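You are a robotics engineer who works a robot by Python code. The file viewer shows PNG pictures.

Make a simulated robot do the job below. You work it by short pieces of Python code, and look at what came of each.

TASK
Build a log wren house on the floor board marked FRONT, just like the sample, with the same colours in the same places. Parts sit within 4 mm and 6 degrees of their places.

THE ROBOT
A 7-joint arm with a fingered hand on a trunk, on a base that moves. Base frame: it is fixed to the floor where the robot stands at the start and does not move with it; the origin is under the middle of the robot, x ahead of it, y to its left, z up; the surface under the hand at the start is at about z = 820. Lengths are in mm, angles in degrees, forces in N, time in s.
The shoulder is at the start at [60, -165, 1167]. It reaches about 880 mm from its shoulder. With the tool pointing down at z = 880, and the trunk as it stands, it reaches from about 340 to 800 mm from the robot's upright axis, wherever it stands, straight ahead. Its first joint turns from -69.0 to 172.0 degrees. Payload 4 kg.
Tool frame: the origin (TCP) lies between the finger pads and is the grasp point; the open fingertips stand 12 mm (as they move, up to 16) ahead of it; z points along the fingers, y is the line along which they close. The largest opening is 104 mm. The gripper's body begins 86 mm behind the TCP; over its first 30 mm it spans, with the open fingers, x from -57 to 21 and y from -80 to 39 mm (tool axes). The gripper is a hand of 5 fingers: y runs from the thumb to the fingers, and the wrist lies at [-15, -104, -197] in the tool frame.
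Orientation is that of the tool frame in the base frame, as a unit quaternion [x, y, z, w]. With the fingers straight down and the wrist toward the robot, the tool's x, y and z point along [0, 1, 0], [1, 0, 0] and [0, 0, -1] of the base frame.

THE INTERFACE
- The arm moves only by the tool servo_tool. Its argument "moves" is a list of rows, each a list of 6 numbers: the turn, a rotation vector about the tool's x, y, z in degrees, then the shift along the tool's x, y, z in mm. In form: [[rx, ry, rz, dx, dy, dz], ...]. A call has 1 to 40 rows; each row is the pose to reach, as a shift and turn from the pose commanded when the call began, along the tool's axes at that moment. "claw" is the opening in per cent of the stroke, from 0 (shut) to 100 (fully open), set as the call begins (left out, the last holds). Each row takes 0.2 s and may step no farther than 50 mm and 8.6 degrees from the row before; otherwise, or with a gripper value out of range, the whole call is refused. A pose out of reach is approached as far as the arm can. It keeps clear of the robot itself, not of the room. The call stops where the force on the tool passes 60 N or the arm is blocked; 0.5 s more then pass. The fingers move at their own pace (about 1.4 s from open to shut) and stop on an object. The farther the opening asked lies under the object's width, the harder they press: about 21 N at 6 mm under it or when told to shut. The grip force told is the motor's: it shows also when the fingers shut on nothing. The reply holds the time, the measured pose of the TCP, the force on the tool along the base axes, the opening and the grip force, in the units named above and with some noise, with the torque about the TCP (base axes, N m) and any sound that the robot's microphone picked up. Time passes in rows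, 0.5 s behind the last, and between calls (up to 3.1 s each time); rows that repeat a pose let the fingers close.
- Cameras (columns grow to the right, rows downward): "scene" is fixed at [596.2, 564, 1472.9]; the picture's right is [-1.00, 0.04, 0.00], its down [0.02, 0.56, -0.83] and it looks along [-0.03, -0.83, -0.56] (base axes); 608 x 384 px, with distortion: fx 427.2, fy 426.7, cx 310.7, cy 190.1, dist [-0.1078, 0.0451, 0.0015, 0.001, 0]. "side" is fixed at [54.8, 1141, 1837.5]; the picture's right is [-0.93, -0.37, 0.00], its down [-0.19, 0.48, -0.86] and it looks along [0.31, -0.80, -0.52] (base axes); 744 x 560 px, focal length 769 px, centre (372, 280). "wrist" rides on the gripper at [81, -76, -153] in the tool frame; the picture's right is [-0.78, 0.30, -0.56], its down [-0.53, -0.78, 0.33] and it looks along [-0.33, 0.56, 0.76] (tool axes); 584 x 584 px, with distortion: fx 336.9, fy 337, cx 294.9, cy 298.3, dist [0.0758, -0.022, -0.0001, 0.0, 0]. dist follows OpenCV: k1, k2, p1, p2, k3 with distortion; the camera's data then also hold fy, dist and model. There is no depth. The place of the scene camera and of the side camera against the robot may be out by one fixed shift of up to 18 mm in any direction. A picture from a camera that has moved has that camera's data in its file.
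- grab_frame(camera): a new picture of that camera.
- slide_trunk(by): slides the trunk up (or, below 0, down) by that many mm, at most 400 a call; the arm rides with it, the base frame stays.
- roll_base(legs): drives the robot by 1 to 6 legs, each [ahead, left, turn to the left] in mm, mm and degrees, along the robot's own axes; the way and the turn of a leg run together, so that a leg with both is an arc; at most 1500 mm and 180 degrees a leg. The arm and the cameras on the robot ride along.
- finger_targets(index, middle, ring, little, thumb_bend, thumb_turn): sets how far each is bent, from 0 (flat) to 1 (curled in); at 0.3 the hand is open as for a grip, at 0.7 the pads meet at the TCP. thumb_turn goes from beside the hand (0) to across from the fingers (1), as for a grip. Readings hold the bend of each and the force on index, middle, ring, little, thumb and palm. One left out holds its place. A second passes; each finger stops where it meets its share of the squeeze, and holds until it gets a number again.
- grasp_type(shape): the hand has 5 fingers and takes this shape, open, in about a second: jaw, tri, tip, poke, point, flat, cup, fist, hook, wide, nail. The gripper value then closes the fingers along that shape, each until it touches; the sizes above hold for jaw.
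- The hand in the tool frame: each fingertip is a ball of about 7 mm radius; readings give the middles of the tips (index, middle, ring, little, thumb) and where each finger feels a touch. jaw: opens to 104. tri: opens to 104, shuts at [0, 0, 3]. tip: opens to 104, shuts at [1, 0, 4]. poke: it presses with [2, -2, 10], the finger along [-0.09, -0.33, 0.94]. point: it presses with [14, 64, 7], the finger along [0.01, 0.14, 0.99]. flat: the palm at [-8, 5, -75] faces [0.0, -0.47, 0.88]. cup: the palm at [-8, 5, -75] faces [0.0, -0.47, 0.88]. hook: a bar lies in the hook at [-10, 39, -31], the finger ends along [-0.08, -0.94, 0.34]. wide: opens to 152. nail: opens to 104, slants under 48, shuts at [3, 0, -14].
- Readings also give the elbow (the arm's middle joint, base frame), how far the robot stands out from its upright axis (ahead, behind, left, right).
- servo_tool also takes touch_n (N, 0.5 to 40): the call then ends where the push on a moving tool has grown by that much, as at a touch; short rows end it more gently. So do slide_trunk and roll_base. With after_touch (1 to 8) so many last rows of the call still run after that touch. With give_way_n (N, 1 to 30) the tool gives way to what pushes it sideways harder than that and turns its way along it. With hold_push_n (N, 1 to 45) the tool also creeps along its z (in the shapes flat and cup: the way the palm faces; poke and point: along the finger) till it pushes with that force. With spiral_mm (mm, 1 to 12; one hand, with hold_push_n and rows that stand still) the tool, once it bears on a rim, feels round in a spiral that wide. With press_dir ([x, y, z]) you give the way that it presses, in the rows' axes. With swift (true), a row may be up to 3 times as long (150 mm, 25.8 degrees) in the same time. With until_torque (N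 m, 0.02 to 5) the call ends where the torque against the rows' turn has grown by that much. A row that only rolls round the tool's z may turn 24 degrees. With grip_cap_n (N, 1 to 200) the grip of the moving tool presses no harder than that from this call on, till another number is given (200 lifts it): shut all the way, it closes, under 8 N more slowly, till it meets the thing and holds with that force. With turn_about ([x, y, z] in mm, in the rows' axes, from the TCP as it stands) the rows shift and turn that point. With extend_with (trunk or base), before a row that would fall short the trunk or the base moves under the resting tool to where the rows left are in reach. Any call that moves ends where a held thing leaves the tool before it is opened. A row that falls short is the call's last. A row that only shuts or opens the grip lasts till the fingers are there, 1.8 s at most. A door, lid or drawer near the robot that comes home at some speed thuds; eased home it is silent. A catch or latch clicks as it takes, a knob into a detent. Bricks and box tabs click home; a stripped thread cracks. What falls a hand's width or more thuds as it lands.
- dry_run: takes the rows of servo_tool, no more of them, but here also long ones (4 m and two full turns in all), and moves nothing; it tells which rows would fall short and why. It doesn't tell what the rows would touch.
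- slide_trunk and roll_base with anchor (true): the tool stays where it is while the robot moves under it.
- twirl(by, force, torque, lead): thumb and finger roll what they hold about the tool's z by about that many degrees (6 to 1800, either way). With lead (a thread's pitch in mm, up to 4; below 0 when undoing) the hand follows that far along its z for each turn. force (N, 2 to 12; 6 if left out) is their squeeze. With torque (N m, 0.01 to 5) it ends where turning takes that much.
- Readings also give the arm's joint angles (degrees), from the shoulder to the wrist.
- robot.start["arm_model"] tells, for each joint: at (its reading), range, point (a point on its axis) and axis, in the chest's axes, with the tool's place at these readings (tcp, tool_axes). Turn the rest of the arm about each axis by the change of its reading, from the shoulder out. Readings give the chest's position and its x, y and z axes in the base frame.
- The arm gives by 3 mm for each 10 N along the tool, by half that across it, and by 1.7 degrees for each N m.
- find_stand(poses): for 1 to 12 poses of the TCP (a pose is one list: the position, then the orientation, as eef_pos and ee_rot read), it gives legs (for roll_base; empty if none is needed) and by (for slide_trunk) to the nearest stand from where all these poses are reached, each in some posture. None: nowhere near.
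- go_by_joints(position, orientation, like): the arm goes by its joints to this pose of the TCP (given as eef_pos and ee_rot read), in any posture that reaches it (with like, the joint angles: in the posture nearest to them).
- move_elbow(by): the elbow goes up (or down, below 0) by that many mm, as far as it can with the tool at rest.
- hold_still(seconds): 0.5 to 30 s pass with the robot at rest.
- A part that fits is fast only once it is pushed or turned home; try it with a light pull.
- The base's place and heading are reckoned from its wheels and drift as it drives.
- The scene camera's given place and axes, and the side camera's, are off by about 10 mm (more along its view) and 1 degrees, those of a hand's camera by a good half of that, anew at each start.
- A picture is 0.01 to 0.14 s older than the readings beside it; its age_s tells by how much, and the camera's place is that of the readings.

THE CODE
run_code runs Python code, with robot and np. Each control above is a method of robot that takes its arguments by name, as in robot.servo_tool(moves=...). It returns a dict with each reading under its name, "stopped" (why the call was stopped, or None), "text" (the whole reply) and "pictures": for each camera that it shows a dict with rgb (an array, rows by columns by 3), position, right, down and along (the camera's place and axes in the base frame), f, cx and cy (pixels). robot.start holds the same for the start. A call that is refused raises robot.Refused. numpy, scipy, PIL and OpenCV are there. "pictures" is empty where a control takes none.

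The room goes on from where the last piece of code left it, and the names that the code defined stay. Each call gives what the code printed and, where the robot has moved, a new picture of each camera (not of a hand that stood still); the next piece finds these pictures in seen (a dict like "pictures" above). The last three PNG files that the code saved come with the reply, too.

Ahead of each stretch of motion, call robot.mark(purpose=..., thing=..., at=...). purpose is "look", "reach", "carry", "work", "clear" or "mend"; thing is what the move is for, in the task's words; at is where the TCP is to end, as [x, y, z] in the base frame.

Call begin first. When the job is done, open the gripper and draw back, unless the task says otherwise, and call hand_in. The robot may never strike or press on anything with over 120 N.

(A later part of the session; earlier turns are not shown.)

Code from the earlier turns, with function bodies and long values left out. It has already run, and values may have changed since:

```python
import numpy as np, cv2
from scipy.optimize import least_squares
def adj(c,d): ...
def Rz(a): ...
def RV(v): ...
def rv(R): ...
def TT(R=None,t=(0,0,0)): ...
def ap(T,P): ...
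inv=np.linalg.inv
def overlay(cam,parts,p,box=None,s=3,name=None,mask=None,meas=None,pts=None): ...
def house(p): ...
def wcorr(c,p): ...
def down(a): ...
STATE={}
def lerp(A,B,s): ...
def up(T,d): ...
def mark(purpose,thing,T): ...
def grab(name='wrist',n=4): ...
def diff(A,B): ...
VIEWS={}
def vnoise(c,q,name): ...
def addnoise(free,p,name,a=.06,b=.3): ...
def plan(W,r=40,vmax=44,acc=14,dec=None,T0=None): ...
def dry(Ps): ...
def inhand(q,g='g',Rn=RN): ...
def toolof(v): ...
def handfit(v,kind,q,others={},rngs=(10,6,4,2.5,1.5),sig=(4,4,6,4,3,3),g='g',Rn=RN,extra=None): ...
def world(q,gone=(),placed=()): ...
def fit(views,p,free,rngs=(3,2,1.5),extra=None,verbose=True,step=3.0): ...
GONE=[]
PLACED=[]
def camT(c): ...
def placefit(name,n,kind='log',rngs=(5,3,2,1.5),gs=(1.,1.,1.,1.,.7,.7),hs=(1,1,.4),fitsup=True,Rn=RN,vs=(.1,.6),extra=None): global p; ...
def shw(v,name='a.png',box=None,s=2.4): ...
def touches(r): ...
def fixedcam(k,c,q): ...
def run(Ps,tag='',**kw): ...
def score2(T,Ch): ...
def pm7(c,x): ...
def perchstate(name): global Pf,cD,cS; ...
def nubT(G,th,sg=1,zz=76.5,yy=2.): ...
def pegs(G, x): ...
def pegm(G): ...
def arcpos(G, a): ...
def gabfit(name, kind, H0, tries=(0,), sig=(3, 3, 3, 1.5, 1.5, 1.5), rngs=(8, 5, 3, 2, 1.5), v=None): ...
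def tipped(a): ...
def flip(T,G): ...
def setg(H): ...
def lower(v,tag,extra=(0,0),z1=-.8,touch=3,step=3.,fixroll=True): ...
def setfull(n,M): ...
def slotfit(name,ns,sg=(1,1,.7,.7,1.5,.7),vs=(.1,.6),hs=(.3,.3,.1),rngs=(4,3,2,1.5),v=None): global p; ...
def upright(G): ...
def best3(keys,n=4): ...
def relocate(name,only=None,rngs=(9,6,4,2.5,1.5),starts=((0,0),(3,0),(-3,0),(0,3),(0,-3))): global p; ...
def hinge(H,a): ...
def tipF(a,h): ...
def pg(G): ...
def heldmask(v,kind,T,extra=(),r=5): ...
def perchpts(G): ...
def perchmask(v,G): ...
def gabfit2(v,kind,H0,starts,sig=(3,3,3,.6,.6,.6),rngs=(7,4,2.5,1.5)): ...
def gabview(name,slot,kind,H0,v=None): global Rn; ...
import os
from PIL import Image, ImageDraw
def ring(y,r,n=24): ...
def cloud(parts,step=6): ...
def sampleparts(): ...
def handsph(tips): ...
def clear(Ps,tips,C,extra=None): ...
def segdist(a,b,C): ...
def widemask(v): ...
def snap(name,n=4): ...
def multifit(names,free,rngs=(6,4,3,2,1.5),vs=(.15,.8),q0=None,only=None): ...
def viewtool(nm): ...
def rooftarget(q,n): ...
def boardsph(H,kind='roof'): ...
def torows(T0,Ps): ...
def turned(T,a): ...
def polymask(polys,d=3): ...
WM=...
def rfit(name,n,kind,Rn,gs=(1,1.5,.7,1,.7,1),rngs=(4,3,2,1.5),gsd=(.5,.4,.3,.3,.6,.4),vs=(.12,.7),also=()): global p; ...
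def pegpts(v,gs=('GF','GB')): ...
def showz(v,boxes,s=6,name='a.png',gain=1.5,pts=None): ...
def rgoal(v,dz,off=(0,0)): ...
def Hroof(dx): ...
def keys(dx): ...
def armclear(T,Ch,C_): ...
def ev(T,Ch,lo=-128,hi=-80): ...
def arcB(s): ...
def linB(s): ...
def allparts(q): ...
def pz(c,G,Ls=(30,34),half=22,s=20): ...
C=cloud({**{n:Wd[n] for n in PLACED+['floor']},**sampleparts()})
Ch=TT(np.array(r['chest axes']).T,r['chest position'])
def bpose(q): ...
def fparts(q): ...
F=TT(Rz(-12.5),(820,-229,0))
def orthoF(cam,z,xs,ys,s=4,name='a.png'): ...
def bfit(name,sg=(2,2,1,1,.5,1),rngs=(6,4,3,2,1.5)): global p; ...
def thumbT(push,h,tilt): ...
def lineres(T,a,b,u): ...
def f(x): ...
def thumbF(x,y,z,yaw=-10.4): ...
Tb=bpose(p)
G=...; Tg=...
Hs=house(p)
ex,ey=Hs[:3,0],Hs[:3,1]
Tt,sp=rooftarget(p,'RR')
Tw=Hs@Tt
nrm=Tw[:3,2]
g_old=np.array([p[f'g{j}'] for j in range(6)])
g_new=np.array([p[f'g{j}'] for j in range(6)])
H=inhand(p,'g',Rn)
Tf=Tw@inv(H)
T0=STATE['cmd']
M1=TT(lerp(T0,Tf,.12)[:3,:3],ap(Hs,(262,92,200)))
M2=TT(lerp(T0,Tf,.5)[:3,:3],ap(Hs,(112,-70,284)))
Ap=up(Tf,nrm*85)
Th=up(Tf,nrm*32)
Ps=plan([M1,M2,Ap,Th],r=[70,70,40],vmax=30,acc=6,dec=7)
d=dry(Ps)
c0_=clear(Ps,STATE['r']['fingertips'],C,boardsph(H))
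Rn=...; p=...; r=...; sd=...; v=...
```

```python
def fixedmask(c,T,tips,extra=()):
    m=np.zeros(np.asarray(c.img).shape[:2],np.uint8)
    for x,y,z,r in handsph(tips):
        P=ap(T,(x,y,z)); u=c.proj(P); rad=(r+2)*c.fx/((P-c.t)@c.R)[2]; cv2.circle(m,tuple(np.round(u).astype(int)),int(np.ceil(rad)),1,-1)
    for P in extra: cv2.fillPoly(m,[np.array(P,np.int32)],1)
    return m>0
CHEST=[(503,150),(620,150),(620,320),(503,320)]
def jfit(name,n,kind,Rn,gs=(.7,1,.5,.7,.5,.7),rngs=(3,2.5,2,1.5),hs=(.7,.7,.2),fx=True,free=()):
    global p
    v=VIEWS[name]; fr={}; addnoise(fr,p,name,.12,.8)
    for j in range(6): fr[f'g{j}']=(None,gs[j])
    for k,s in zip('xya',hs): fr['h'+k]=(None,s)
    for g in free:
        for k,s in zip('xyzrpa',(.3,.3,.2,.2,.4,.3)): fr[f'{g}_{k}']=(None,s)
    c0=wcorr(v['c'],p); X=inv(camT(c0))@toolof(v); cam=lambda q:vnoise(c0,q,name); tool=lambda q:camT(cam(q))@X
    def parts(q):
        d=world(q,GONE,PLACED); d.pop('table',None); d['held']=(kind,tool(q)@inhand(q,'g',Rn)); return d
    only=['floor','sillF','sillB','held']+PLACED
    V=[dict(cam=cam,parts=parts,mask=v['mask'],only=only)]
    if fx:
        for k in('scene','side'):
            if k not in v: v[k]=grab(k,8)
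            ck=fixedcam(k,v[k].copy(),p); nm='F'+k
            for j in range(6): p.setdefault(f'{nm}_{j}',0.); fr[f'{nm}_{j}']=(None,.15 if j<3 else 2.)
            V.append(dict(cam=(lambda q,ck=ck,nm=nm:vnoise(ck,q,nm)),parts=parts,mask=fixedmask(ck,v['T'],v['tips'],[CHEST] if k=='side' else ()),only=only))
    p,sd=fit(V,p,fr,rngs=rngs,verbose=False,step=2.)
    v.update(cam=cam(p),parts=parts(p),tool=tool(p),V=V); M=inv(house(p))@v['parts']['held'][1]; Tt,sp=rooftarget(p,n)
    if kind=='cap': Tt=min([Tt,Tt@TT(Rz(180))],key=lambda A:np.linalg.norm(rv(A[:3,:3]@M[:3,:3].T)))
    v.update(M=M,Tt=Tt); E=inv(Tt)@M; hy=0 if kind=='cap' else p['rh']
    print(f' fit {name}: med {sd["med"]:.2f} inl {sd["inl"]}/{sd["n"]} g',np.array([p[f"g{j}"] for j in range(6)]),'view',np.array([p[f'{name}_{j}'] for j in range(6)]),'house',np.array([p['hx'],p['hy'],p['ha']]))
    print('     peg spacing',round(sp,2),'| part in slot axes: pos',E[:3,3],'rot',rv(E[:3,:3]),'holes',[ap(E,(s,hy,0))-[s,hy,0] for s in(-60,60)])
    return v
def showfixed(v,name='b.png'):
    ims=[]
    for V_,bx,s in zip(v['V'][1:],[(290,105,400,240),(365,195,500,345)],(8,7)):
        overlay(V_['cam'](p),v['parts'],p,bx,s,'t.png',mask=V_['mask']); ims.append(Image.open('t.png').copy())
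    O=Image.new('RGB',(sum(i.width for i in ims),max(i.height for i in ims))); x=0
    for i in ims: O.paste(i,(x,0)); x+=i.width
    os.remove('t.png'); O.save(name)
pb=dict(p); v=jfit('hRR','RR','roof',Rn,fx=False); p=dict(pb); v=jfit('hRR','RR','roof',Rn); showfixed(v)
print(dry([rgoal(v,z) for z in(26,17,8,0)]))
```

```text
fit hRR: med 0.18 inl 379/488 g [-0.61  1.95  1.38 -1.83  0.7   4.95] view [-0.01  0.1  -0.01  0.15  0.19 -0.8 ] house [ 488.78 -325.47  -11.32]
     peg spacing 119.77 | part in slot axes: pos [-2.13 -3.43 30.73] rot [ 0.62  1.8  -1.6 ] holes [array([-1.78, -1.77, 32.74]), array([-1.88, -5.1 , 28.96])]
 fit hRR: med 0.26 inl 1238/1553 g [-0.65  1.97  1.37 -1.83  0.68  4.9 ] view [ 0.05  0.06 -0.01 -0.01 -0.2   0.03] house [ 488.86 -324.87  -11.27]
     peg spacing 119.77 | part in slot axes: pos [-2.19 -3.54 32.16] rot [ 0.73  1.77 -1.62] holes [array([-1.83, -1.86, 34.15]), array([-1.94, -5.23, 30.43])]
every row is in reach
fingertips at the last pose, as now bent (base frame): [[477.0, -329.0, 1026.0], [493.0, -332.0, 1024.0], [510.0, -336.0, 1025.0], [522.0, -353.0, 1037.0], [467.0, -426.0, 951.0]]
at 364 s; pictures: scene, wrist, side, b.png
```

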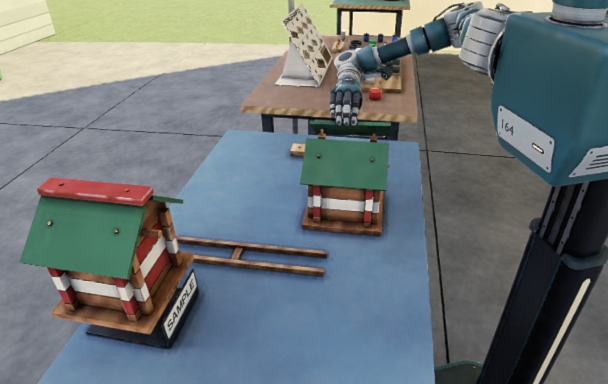

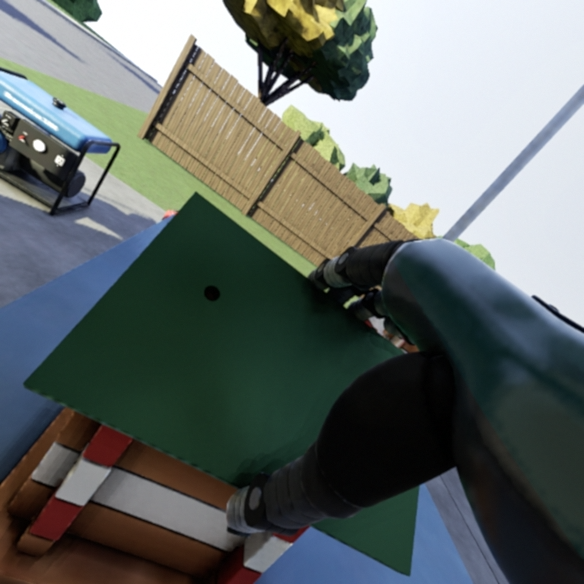

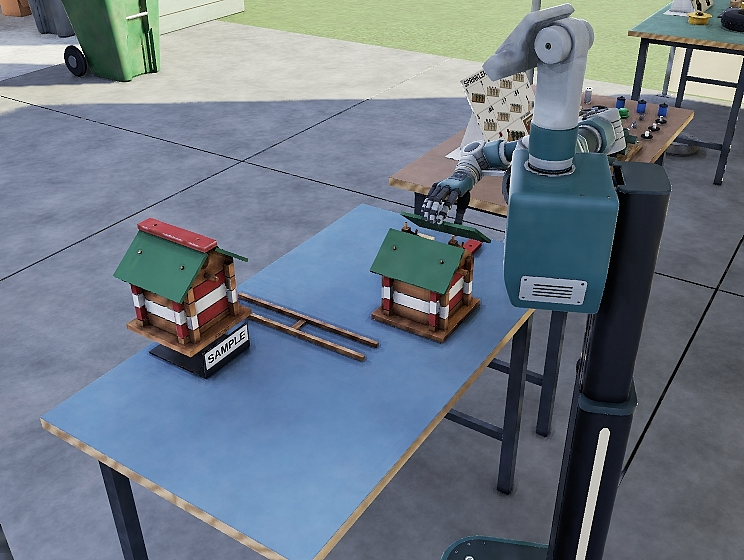

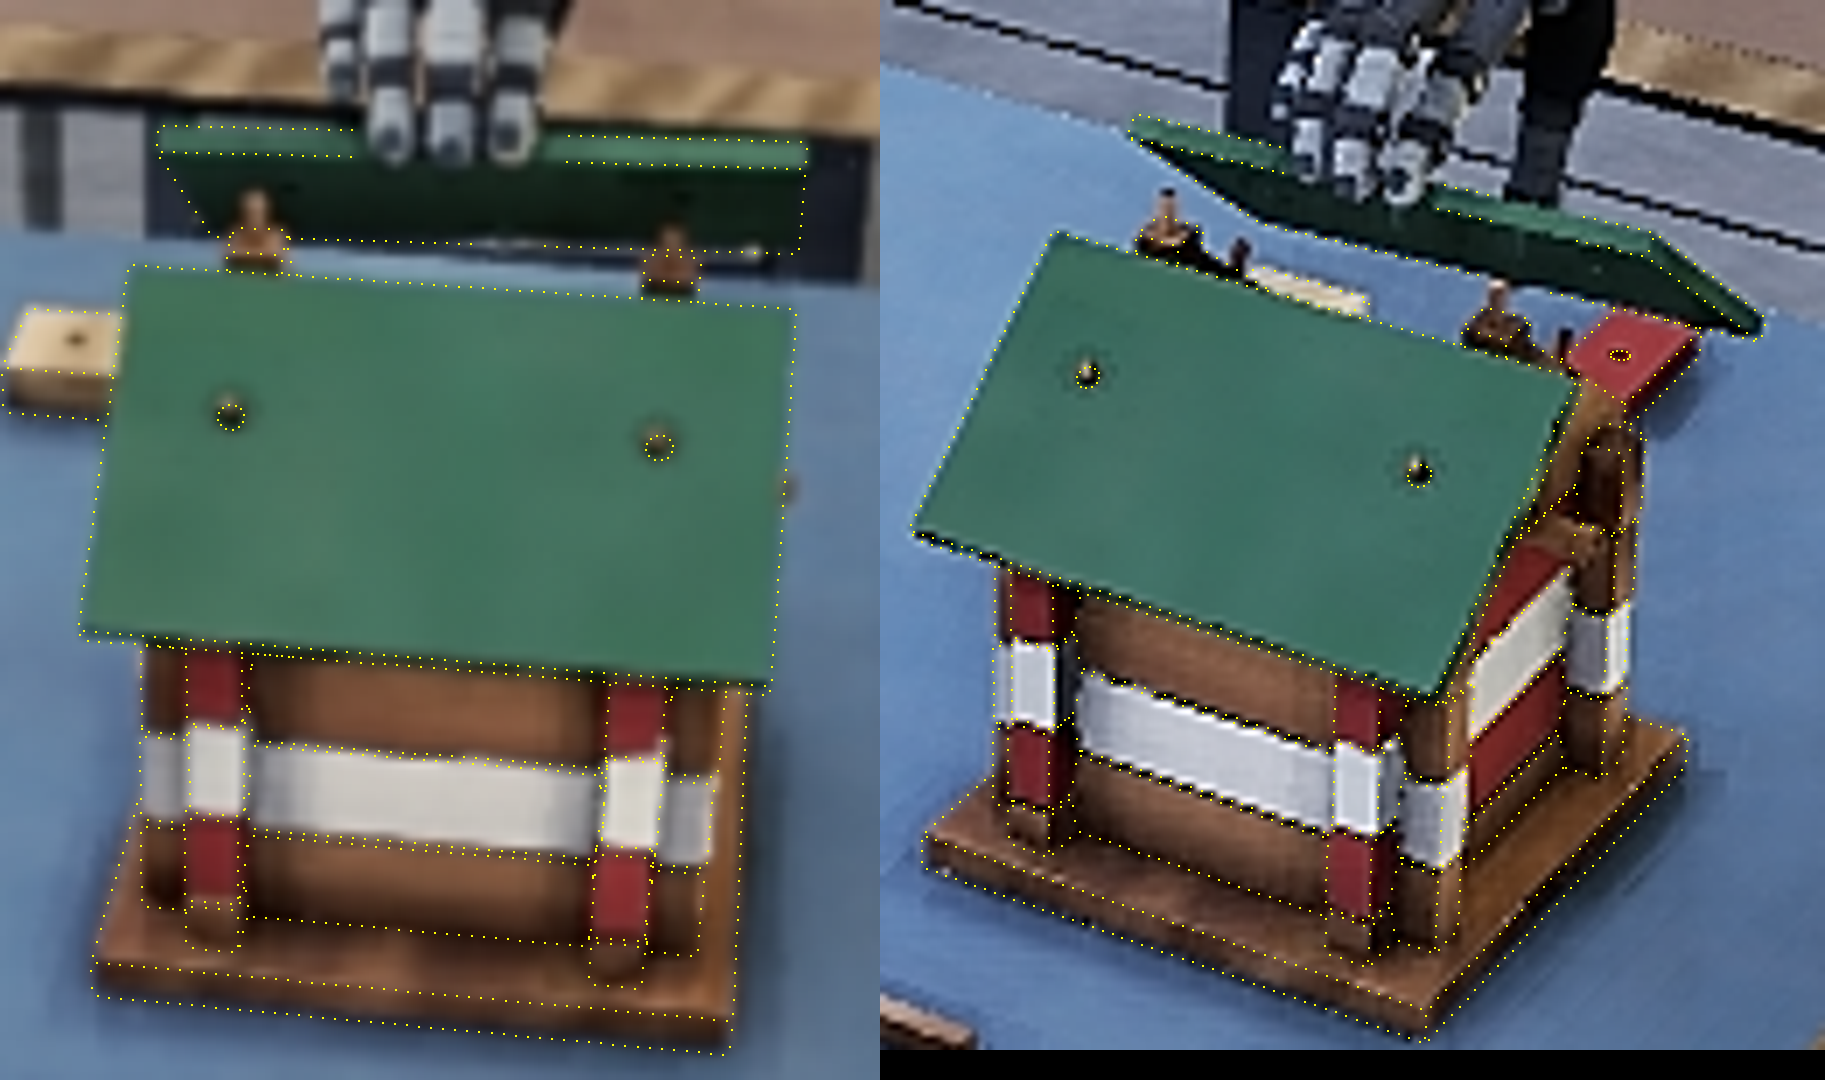

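```python
r=run([lerp(STATE['cmd'],rgoal(v,26),.7),rgoal(v,21),rgoal(v,17.5)],'near RR',touch_n=3); print(touches(r))
def freshfit(name,n,kind,mask,big=(2,3,1.5,2,1.5,2),**kw):
    global p
    v=snap(name); v['mask']=mask; p,sd=handfit(v,kind,p,rngs=(6,4,3,2,1.5),sig=big,Rn=Rn); print('   in hand',np.array([p[f'g{j}'] for j in range(6)]),sd['inl'],sd['n'])
    return jfit(name,n,kind,Rn,**kw)
v=freshfit('aRR','RR','roof',WM,hs=(.3,.3,.1)); showfixed(v); shw(v,'a.png',(0,170,440,584),2.5)
```

```text
[near RR] t=365.1 pos=[472.2, -389.3, 1001.5] F=[-0.2, 0.5, -1.1] gap=100.0 grip=10.8 ff=[7.9, 2.5, 3.5, 0.0, 14.3, 0.0] q=[102, 118, -125, 95, 157, -83, -113] stop=None
     ['touch: [[7.6, 55.5, -2.5], [-11.2, 56.1, 2.7], [-26.7, 54.6, -1.1], -, [-0.3, -56.3, -1.3]]', "joints allow a turn about the tool's z of: [170.0, -90.0]"]
     meas-cmd [-2.84 -1.91 -3.33] [ 0.36 -0.16  0.26]
[[7.6, 55.5, -2.5], [-11.2, 56.1, 2.7], [-26.7, 54.6, -1.1], None, [-0.3, -56.3, -1.3]]
   in hand [-0.48  1.08  0.87 -2.33  0.19  5.23] 145 155
 fit aRR: med 0.27 inl 1213/1512 g [-0.54  1.09  0.85 -2.34  0.15  5.15] view [ 0.04 -0.03  0.03  0.51  0.06  0.14] house [ 488.78 -324.83  -11.31]
     peg spacing 119.77 | part in slot axes: pos [-0.41  0.5  16.42] rot [ 0.12 -0.57  0.8 ] holes [array([-0.55, -0.34, 15.84]), array([-0.57,  1.34, 17.04])]
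at 365 s; pictures: scene, wrist, side, b.png, a.png
```

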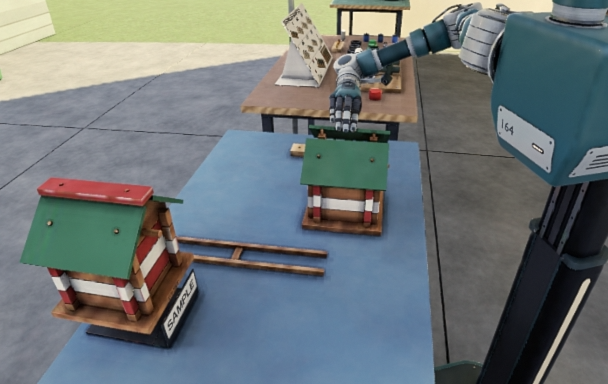

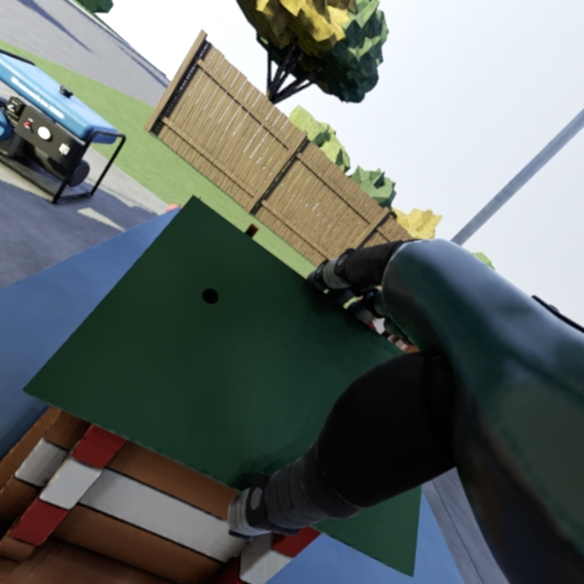

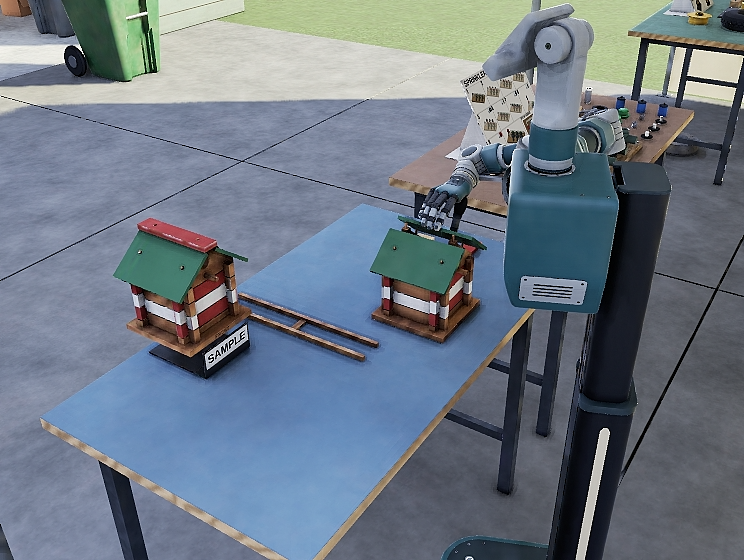

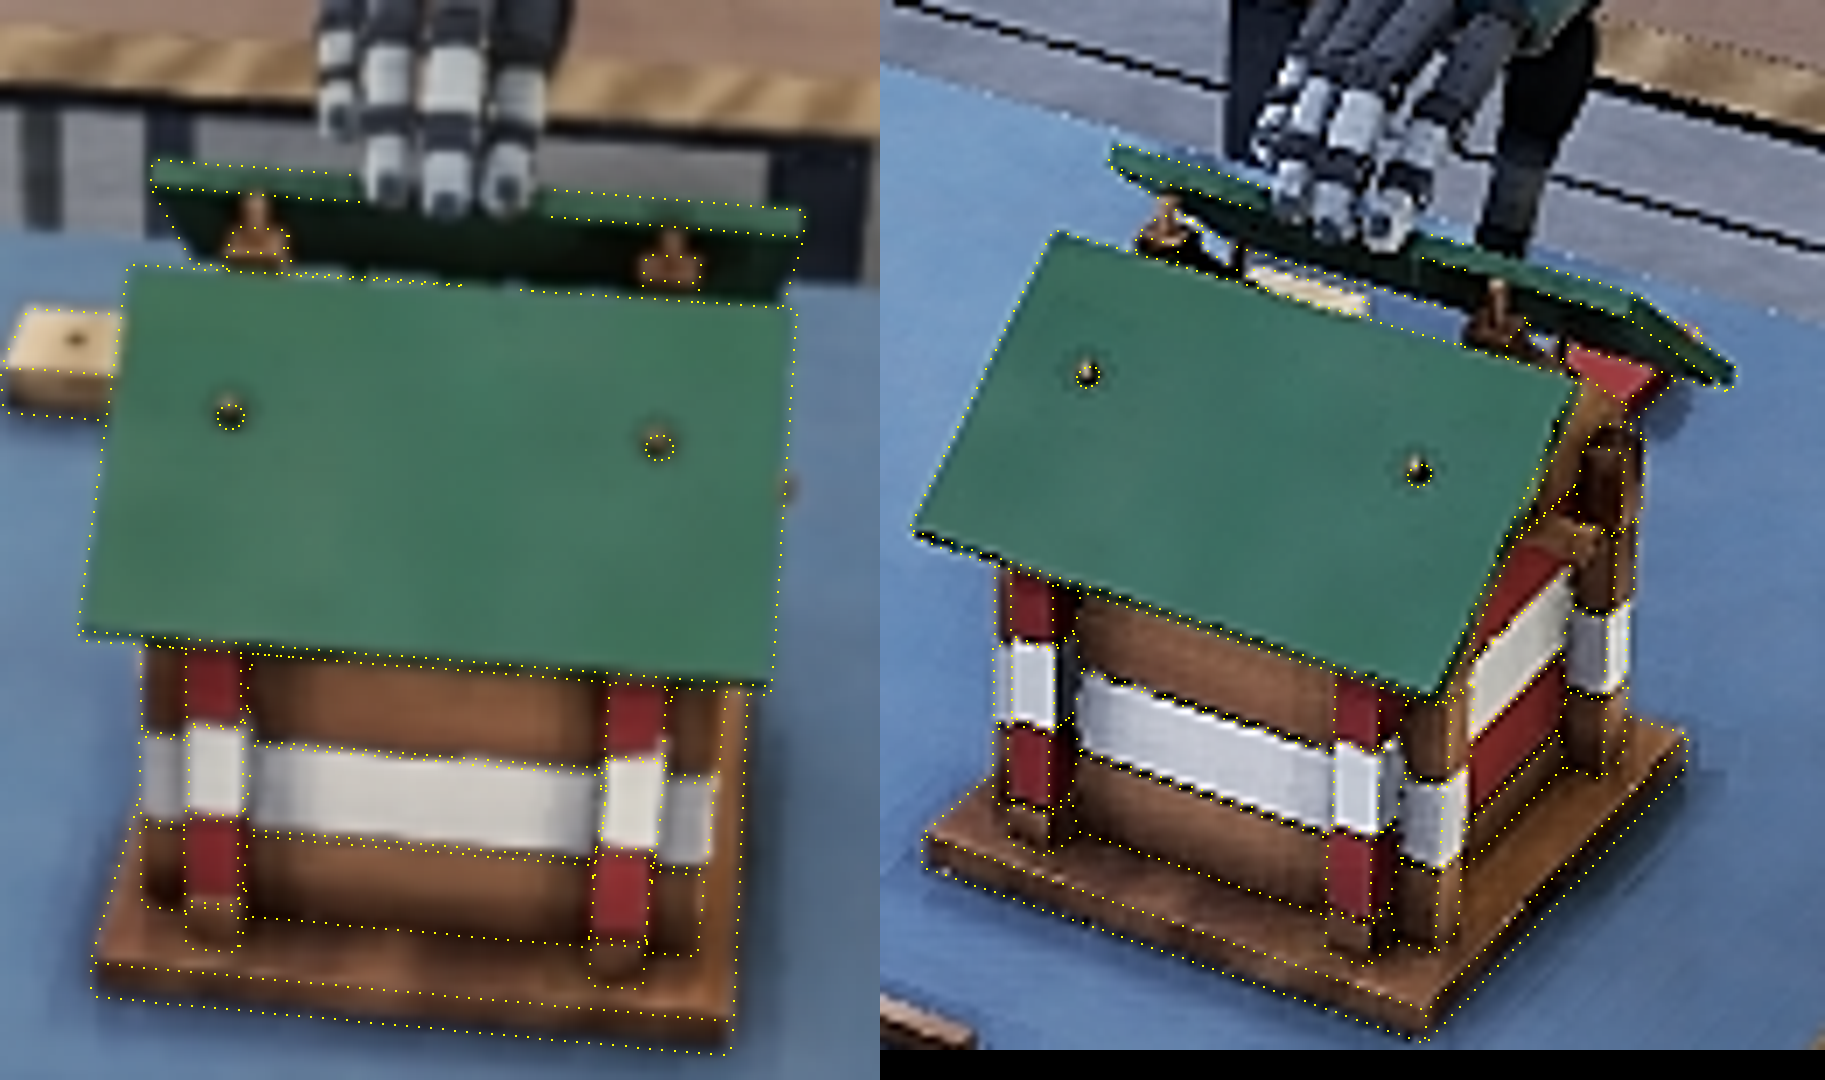

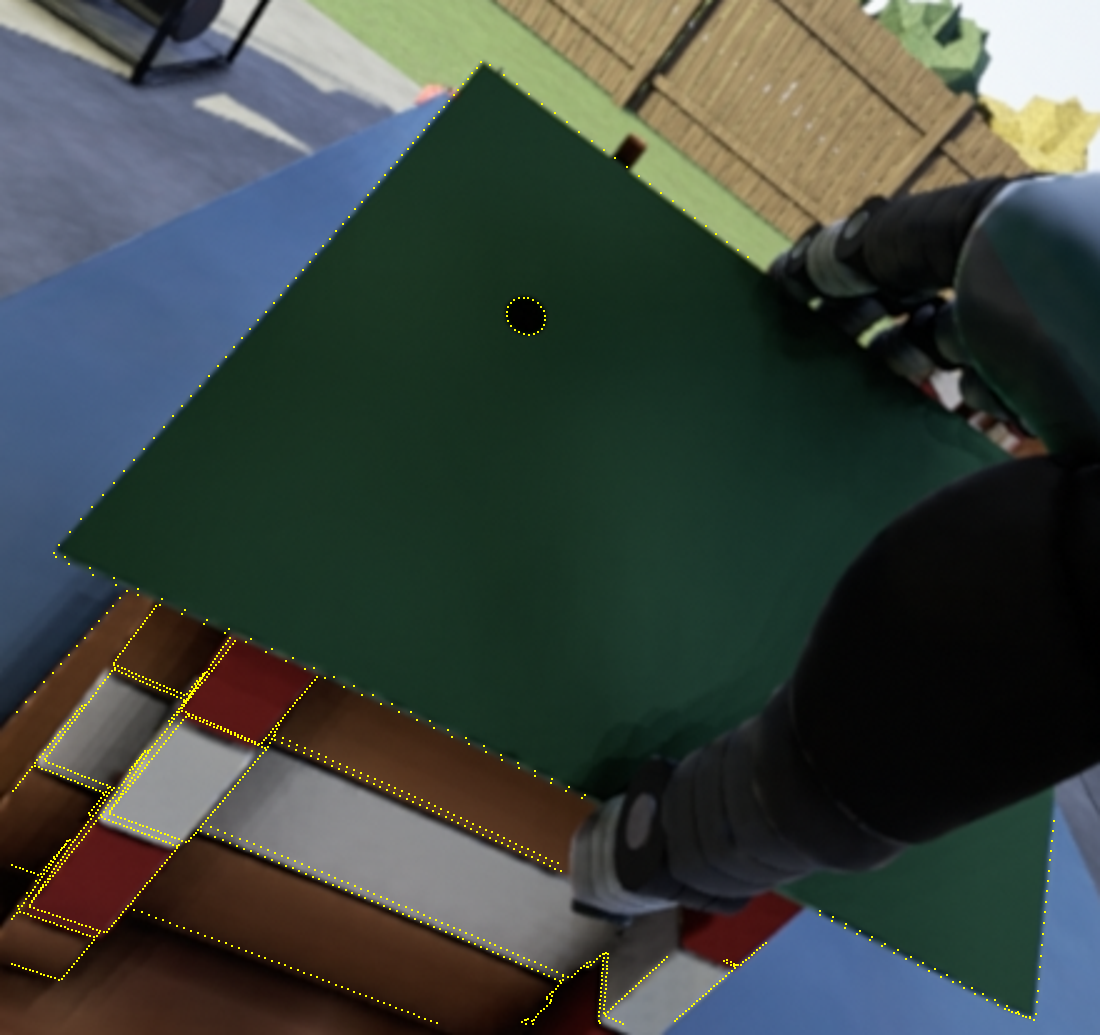

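```python
pb=dict(p)
for j in range(6): p[f'aRR_{j}']=0.
v=jfit('aRR','RR','roof',Rn,rngs=(7,6,4,3,2,1.5),hs=(.7,.7,.15),fx=False); showz(v,[(0,390,320,584),(225,210,275,260)],4,'a.png',gain=1.8)
p1=dict(p); v=jfit('aRR','RR','roof',Rn,rngs=(2,1.5),hs=(.7,.7,.15)); showz(v,[(0,390,320,584),(225,210,275,260)],4,'b.png',gain=1.8)
```

```text
fit aRR: med 0.18 inl 369/465 g [-0.49  1.08  0.87 -2.33  0.18  5.22] view [ 0.02  0.06  0.01  0.55  0.38 -0.48] house [ 488.36 -325.12  -11.37]
     peg spacing 119.77 | part in slot axes: pos [-0.08  0.49 15.32] rot [ 0.03 -0.5   0.78] holes [array([-0.22, -0.33, 14.8 ]), array([-0.23,  1.3 , 15.84])]
 fit aRR: med 0.28 inl 1209/1510 g [-0.56  1.07  0.86 -2.33  0.16  5.16] view [0.04 0.   0.03 0.1  0.05 0.12] house [ 488.28 -324.96  -11.4 ]
     peg spacing 119.77 | part in slot axes: pos [-0.27  0.55 16.28] rot [ 0.13 -0.52  0.85] holes [array([-0.42, -0.34, 15.76]), array([-0.44,  1.43, 16.85])]
at 365 s; pictures: a.png, b.png
```

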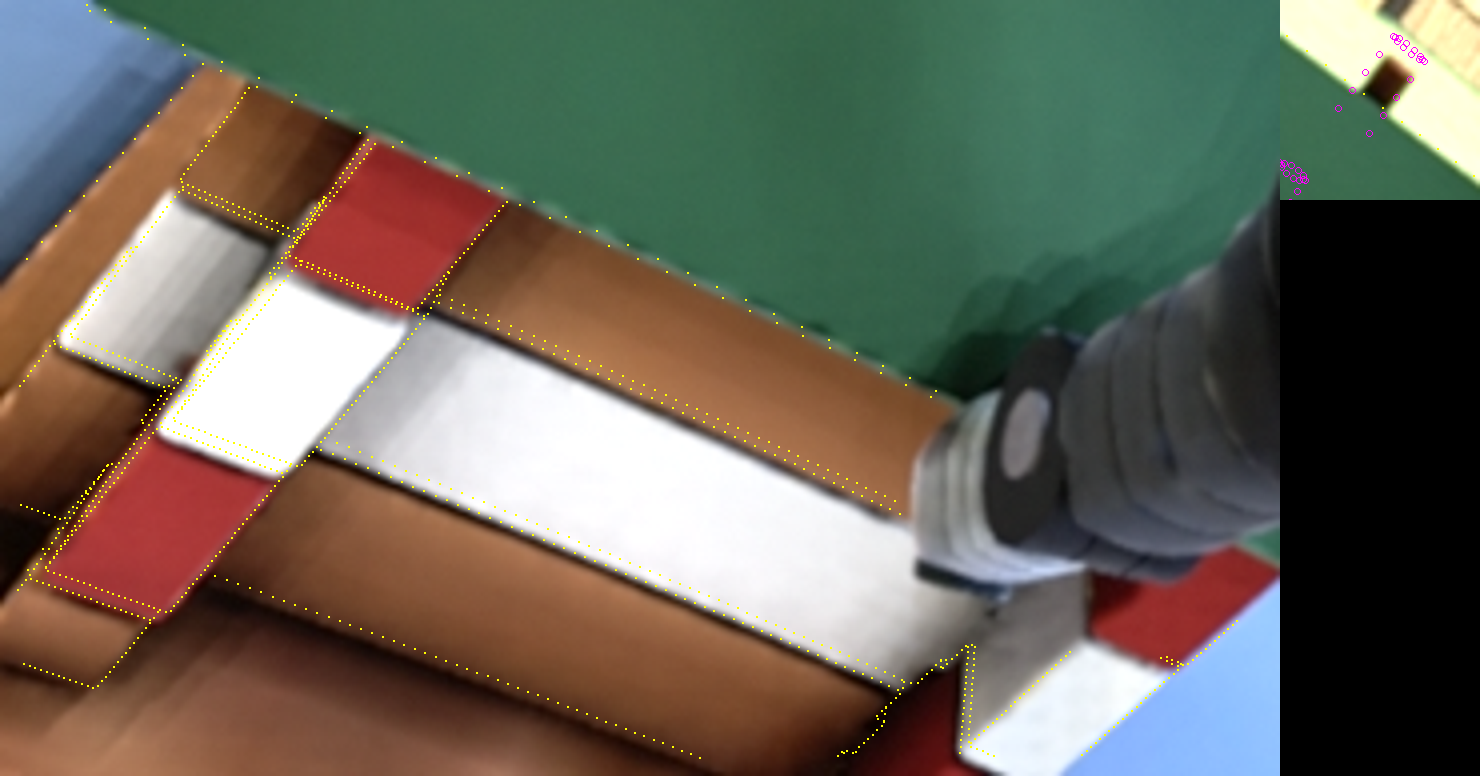

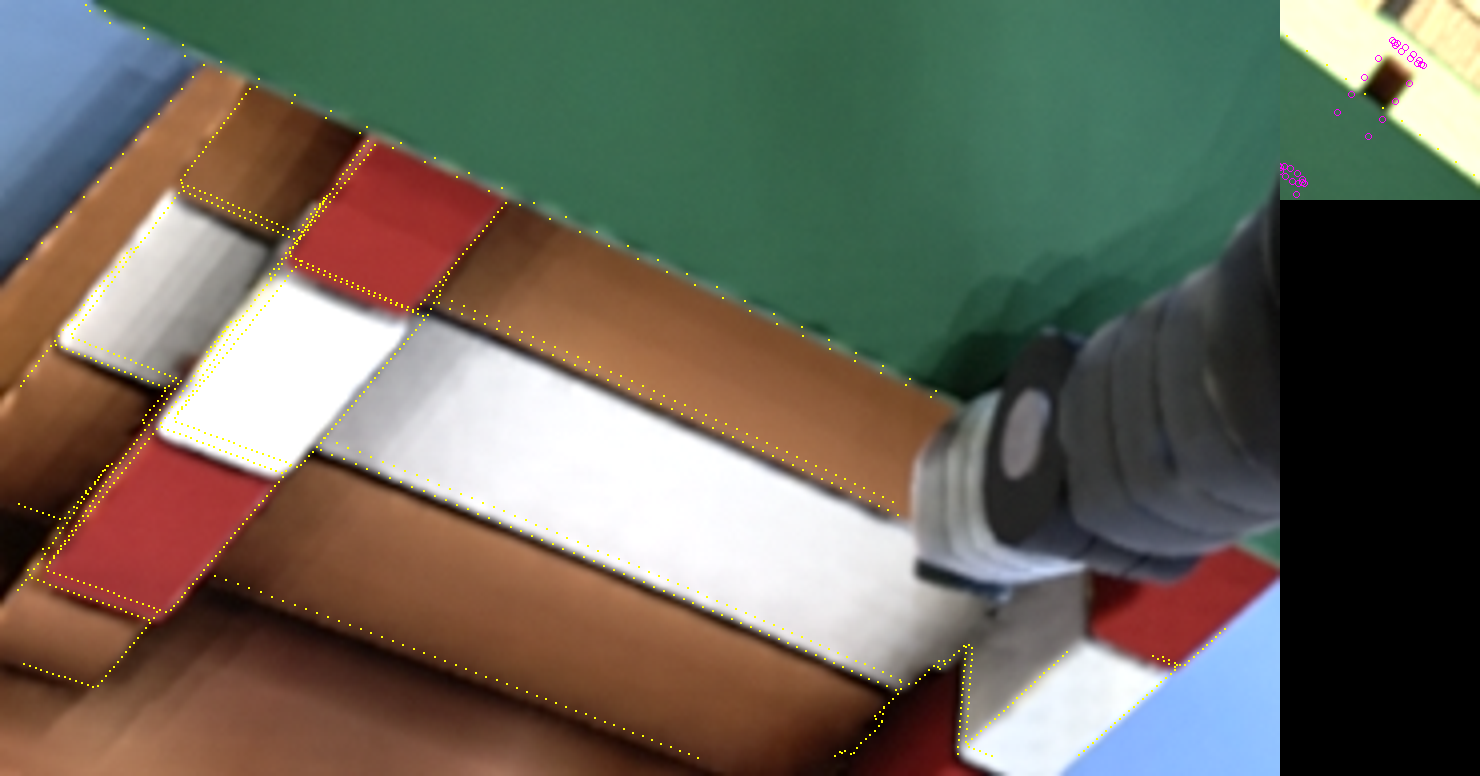

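```python
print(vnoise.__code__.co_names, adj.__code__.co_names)
v=VIEWS['aRR']; c0=wcorr(v['c'],p); Wn=world(p,GONE,PLACED); Wn.pop('table'); Wn['held']=v['parts']['held']; only=['floor','sillF','sillB']+PLACED
upd=(house(p)@v['Tt'])[:3,1]; out=[]
for s in(-2,-1,0,1,1.5,2,2.5,3,4):
    def cam(q):
        c=c0.copy(); c.t=c0.t+upd*s+[q['u0'],q['u1'],q['u2']]; c.R=RV([q['u3'],q['u4'],q['u5']])@c0.R; return c
    q=dict(p,**{f'u{j}':0. for j in range(6)})
    q,sd=fit([dict(cam=cam,parts=lambda q:Wn,mask=v['mask'],only=only)],q,{f'u{j}':(None,1. if j<3 else .08) for j in range(6)},rngs=(2,1.5,1.5),verbose=False,step=2)
    d=cam(q).t-c0.t; print(s,sd['inl'],sd['n'],round(sd['med'],2),'shift in slot axes',(house(p)@v['Tt'])[:3,:3].T@d,np.array([q[f'u{j}'] for j in(3,4,5)])); out.append((sd['inl'],cam(q)))
print('present',(house(p)@v['Tt'])[:3,:3].T@(v['cam'].t-c0.t))
cb=max(out,key=lambda a:a[0])[1]; vv=dict(v,cam=cb); showz(vv,[(0,390,320,584),(225,210,275,260)],4,'a.png',gain=1.3)
```

```text
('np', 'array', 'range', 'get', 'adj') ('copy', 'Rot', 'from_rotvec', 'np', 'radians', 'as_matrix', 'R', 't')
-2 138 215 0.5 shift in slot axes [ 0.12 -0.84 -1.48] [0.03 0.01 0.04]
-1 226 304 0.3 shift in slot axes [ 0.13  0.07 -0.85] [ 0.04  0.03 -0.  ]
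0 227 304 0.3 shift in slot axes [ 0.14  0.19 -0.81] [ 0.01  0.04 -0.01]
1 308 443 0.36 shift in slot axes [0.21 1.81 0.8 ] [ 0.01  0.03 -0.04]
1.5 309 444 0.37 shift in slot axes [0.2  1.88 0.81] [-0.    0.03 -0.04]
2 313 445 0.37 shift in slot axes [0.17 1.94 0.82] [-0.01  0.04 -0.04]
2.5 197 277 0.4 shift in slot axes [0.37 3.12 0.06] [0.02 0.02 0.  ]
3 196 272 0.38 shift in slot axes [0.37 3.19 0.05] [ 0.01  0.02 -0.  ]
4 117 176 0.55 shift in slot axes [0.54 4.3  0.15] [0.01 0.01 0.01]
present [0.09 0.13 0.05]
at 365 s; pictures: a.png
```

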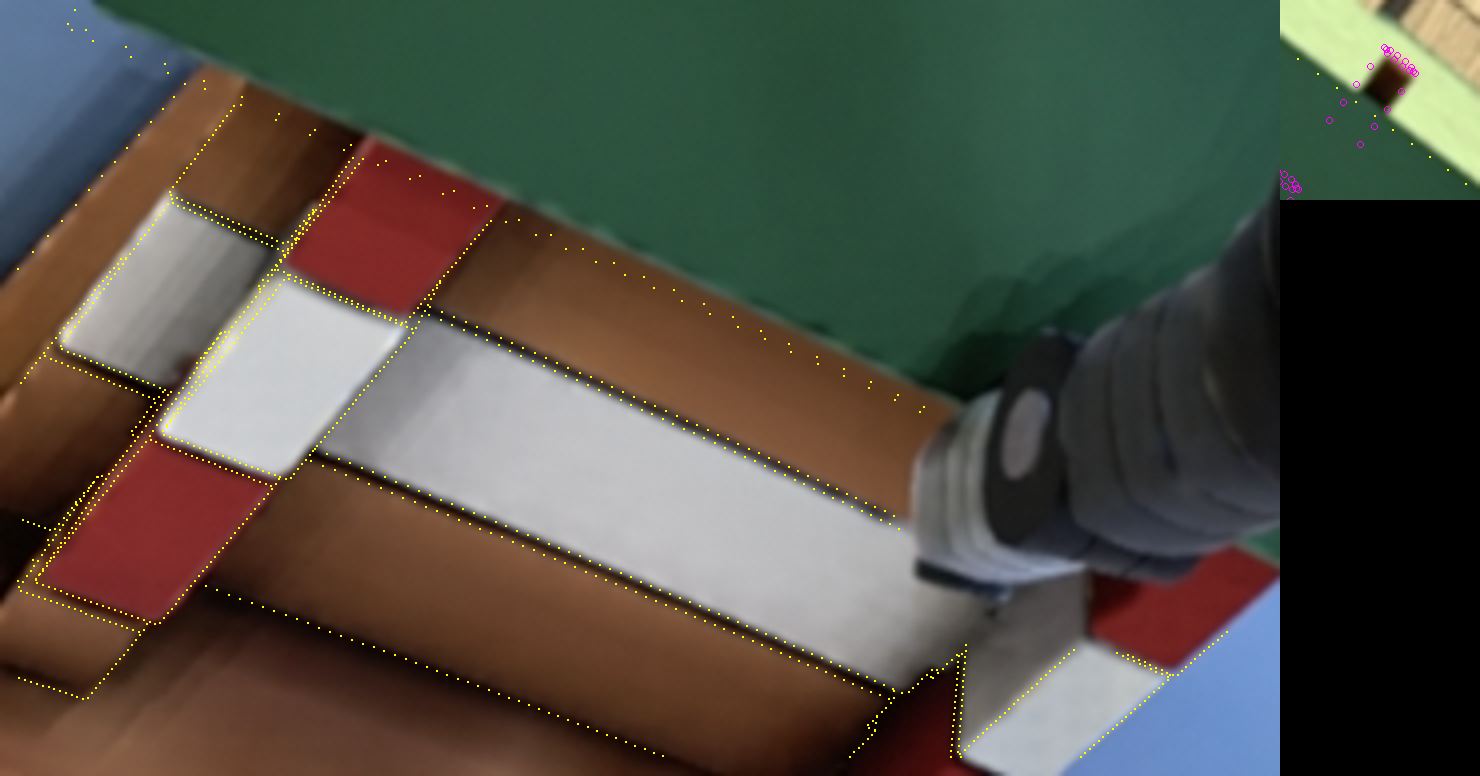

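```python
def relock(name,cb):
    c0=wcorr(VIEWS[name]['c'],p)
    S=least_squares(lambda x:np.r_[adj(c0,x).t-cb.t,10*rv(adj(c0,x).R@cb.R.T)],np.zeros(6))
    for j in range(6): p[f'{name}_{j}']=S.x[j]
relock('aRR',cb)
v=jfit('aRR','RR','roof',Rn,rngs=(1.5,1.5),hs=(.3,.3,.1),fx=False); p1=dict(p)
v=jfit('aRR','RR','roof',Rn,rngs=(1.5,1.5),hs=(.3,.3,.1)); showz(v,[(0,390,320,584),(225,210,275,260)],4,'b.png',gain=1.3)
E=inv(v['Tt'])@v['M']
if 1.2<E[1,3]<3.2:
    r=run([rgoal(v,z) for z in(16.3,15.5,14.5,13,11.5,9.5,6.5,3.5,1,-.3)],'seat RR',touch_n=2.5); print(touches(r))
    v=freshfit('sRR','RR','roof',WM,hs=(.2,.2,.1)); showfixed(v,'b.png'); showz(v,[(0,390,320,584),(185,190,285,320)],4,'a.png',gain=1.3)
```

```text
fit aRR: med 0.23 inl 442/601 g [-0.5   1.07  0.87 -2.33  0.18  5.23] view [ 0.1   0.01 -0.03  0.34  0.57  1.34] house [ 488.23 -325.04  -11.38]
     peg spacing 119.77 | part in slot axes: pos [-0.01  1.9  16.86] rot [ 0.13 -0.55  0.76] holes [array([-0.15,  1.1 , 16.31]), array([-0.16,  2.7 , 17.47])]
 fit aRR: med 0.27 inl 1307/1645 g [-0.45  1.1   0.87 -2.34  0.18  5.22] view [ 0.09  0.01 -0.02  0.35  0.51  1.35] house [ 488.18 -325.1   -11.36]
     peg spacing 119.77 | part in slot axes: pos [-0.    1.91 16.85] rot [ 0.07 -0.53  0.76] holes [array([-0.14,  1.12, 16.31]), array([-0.16,  2.71, 17.42])]
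[seat RR] t=367.4 pos=[474.3, -381.3, 988.0] F=[-1.2, -1.0, -0.3] gap=100.6 grip=11.0 ff=[7.0, 1.9, 3.7, 0.0, 12.9, 0.0] q=[103, 116, -129, 95, 158, -80, -115] stop=None
     ['touch: [[6.4, 56.3, -2.1], [-11.4, 56.0, 2.9], [-27.1, 54.8, -0.7], -, [-0.4, -56.1, -1.0]]', "joints allow a turn about the tool's z of: [180.0, -90.0]"]
     meas-cmd [-2.64 -2.65 -2.1 ] [ 0.23 -0.46 -0.12]
[[6.4, 56.3, -2.1], [-11.4, 56.0, 2.9], [-27.1, 54.8, -0.7], None, [-0.4, -56.1, -1.0]]
   in hand [-0.62  1.97  0.81 -2.24  0.13  4.97] 141 152
 fit sRR: med 0.32 inl 1223/1568 g [-0.77  1.9   0.81 -2.24  0.12  4.95] view [ 0.13 -0.06  0.1  -0.56  0.66  1.19] house [ 488.21 -325.14  -11.36]
     peg spacing 119.77 | part in slot axes: pos [ 0.92 -0.28  0.34] rot [0.36 0.37 0.18] holes [array([ 0.89, -0.46,  0.79]), array([ 0.88, -0.09,  0.02])]
at 367 s; pictures: scene, wrist, side, b.png, a.png
```

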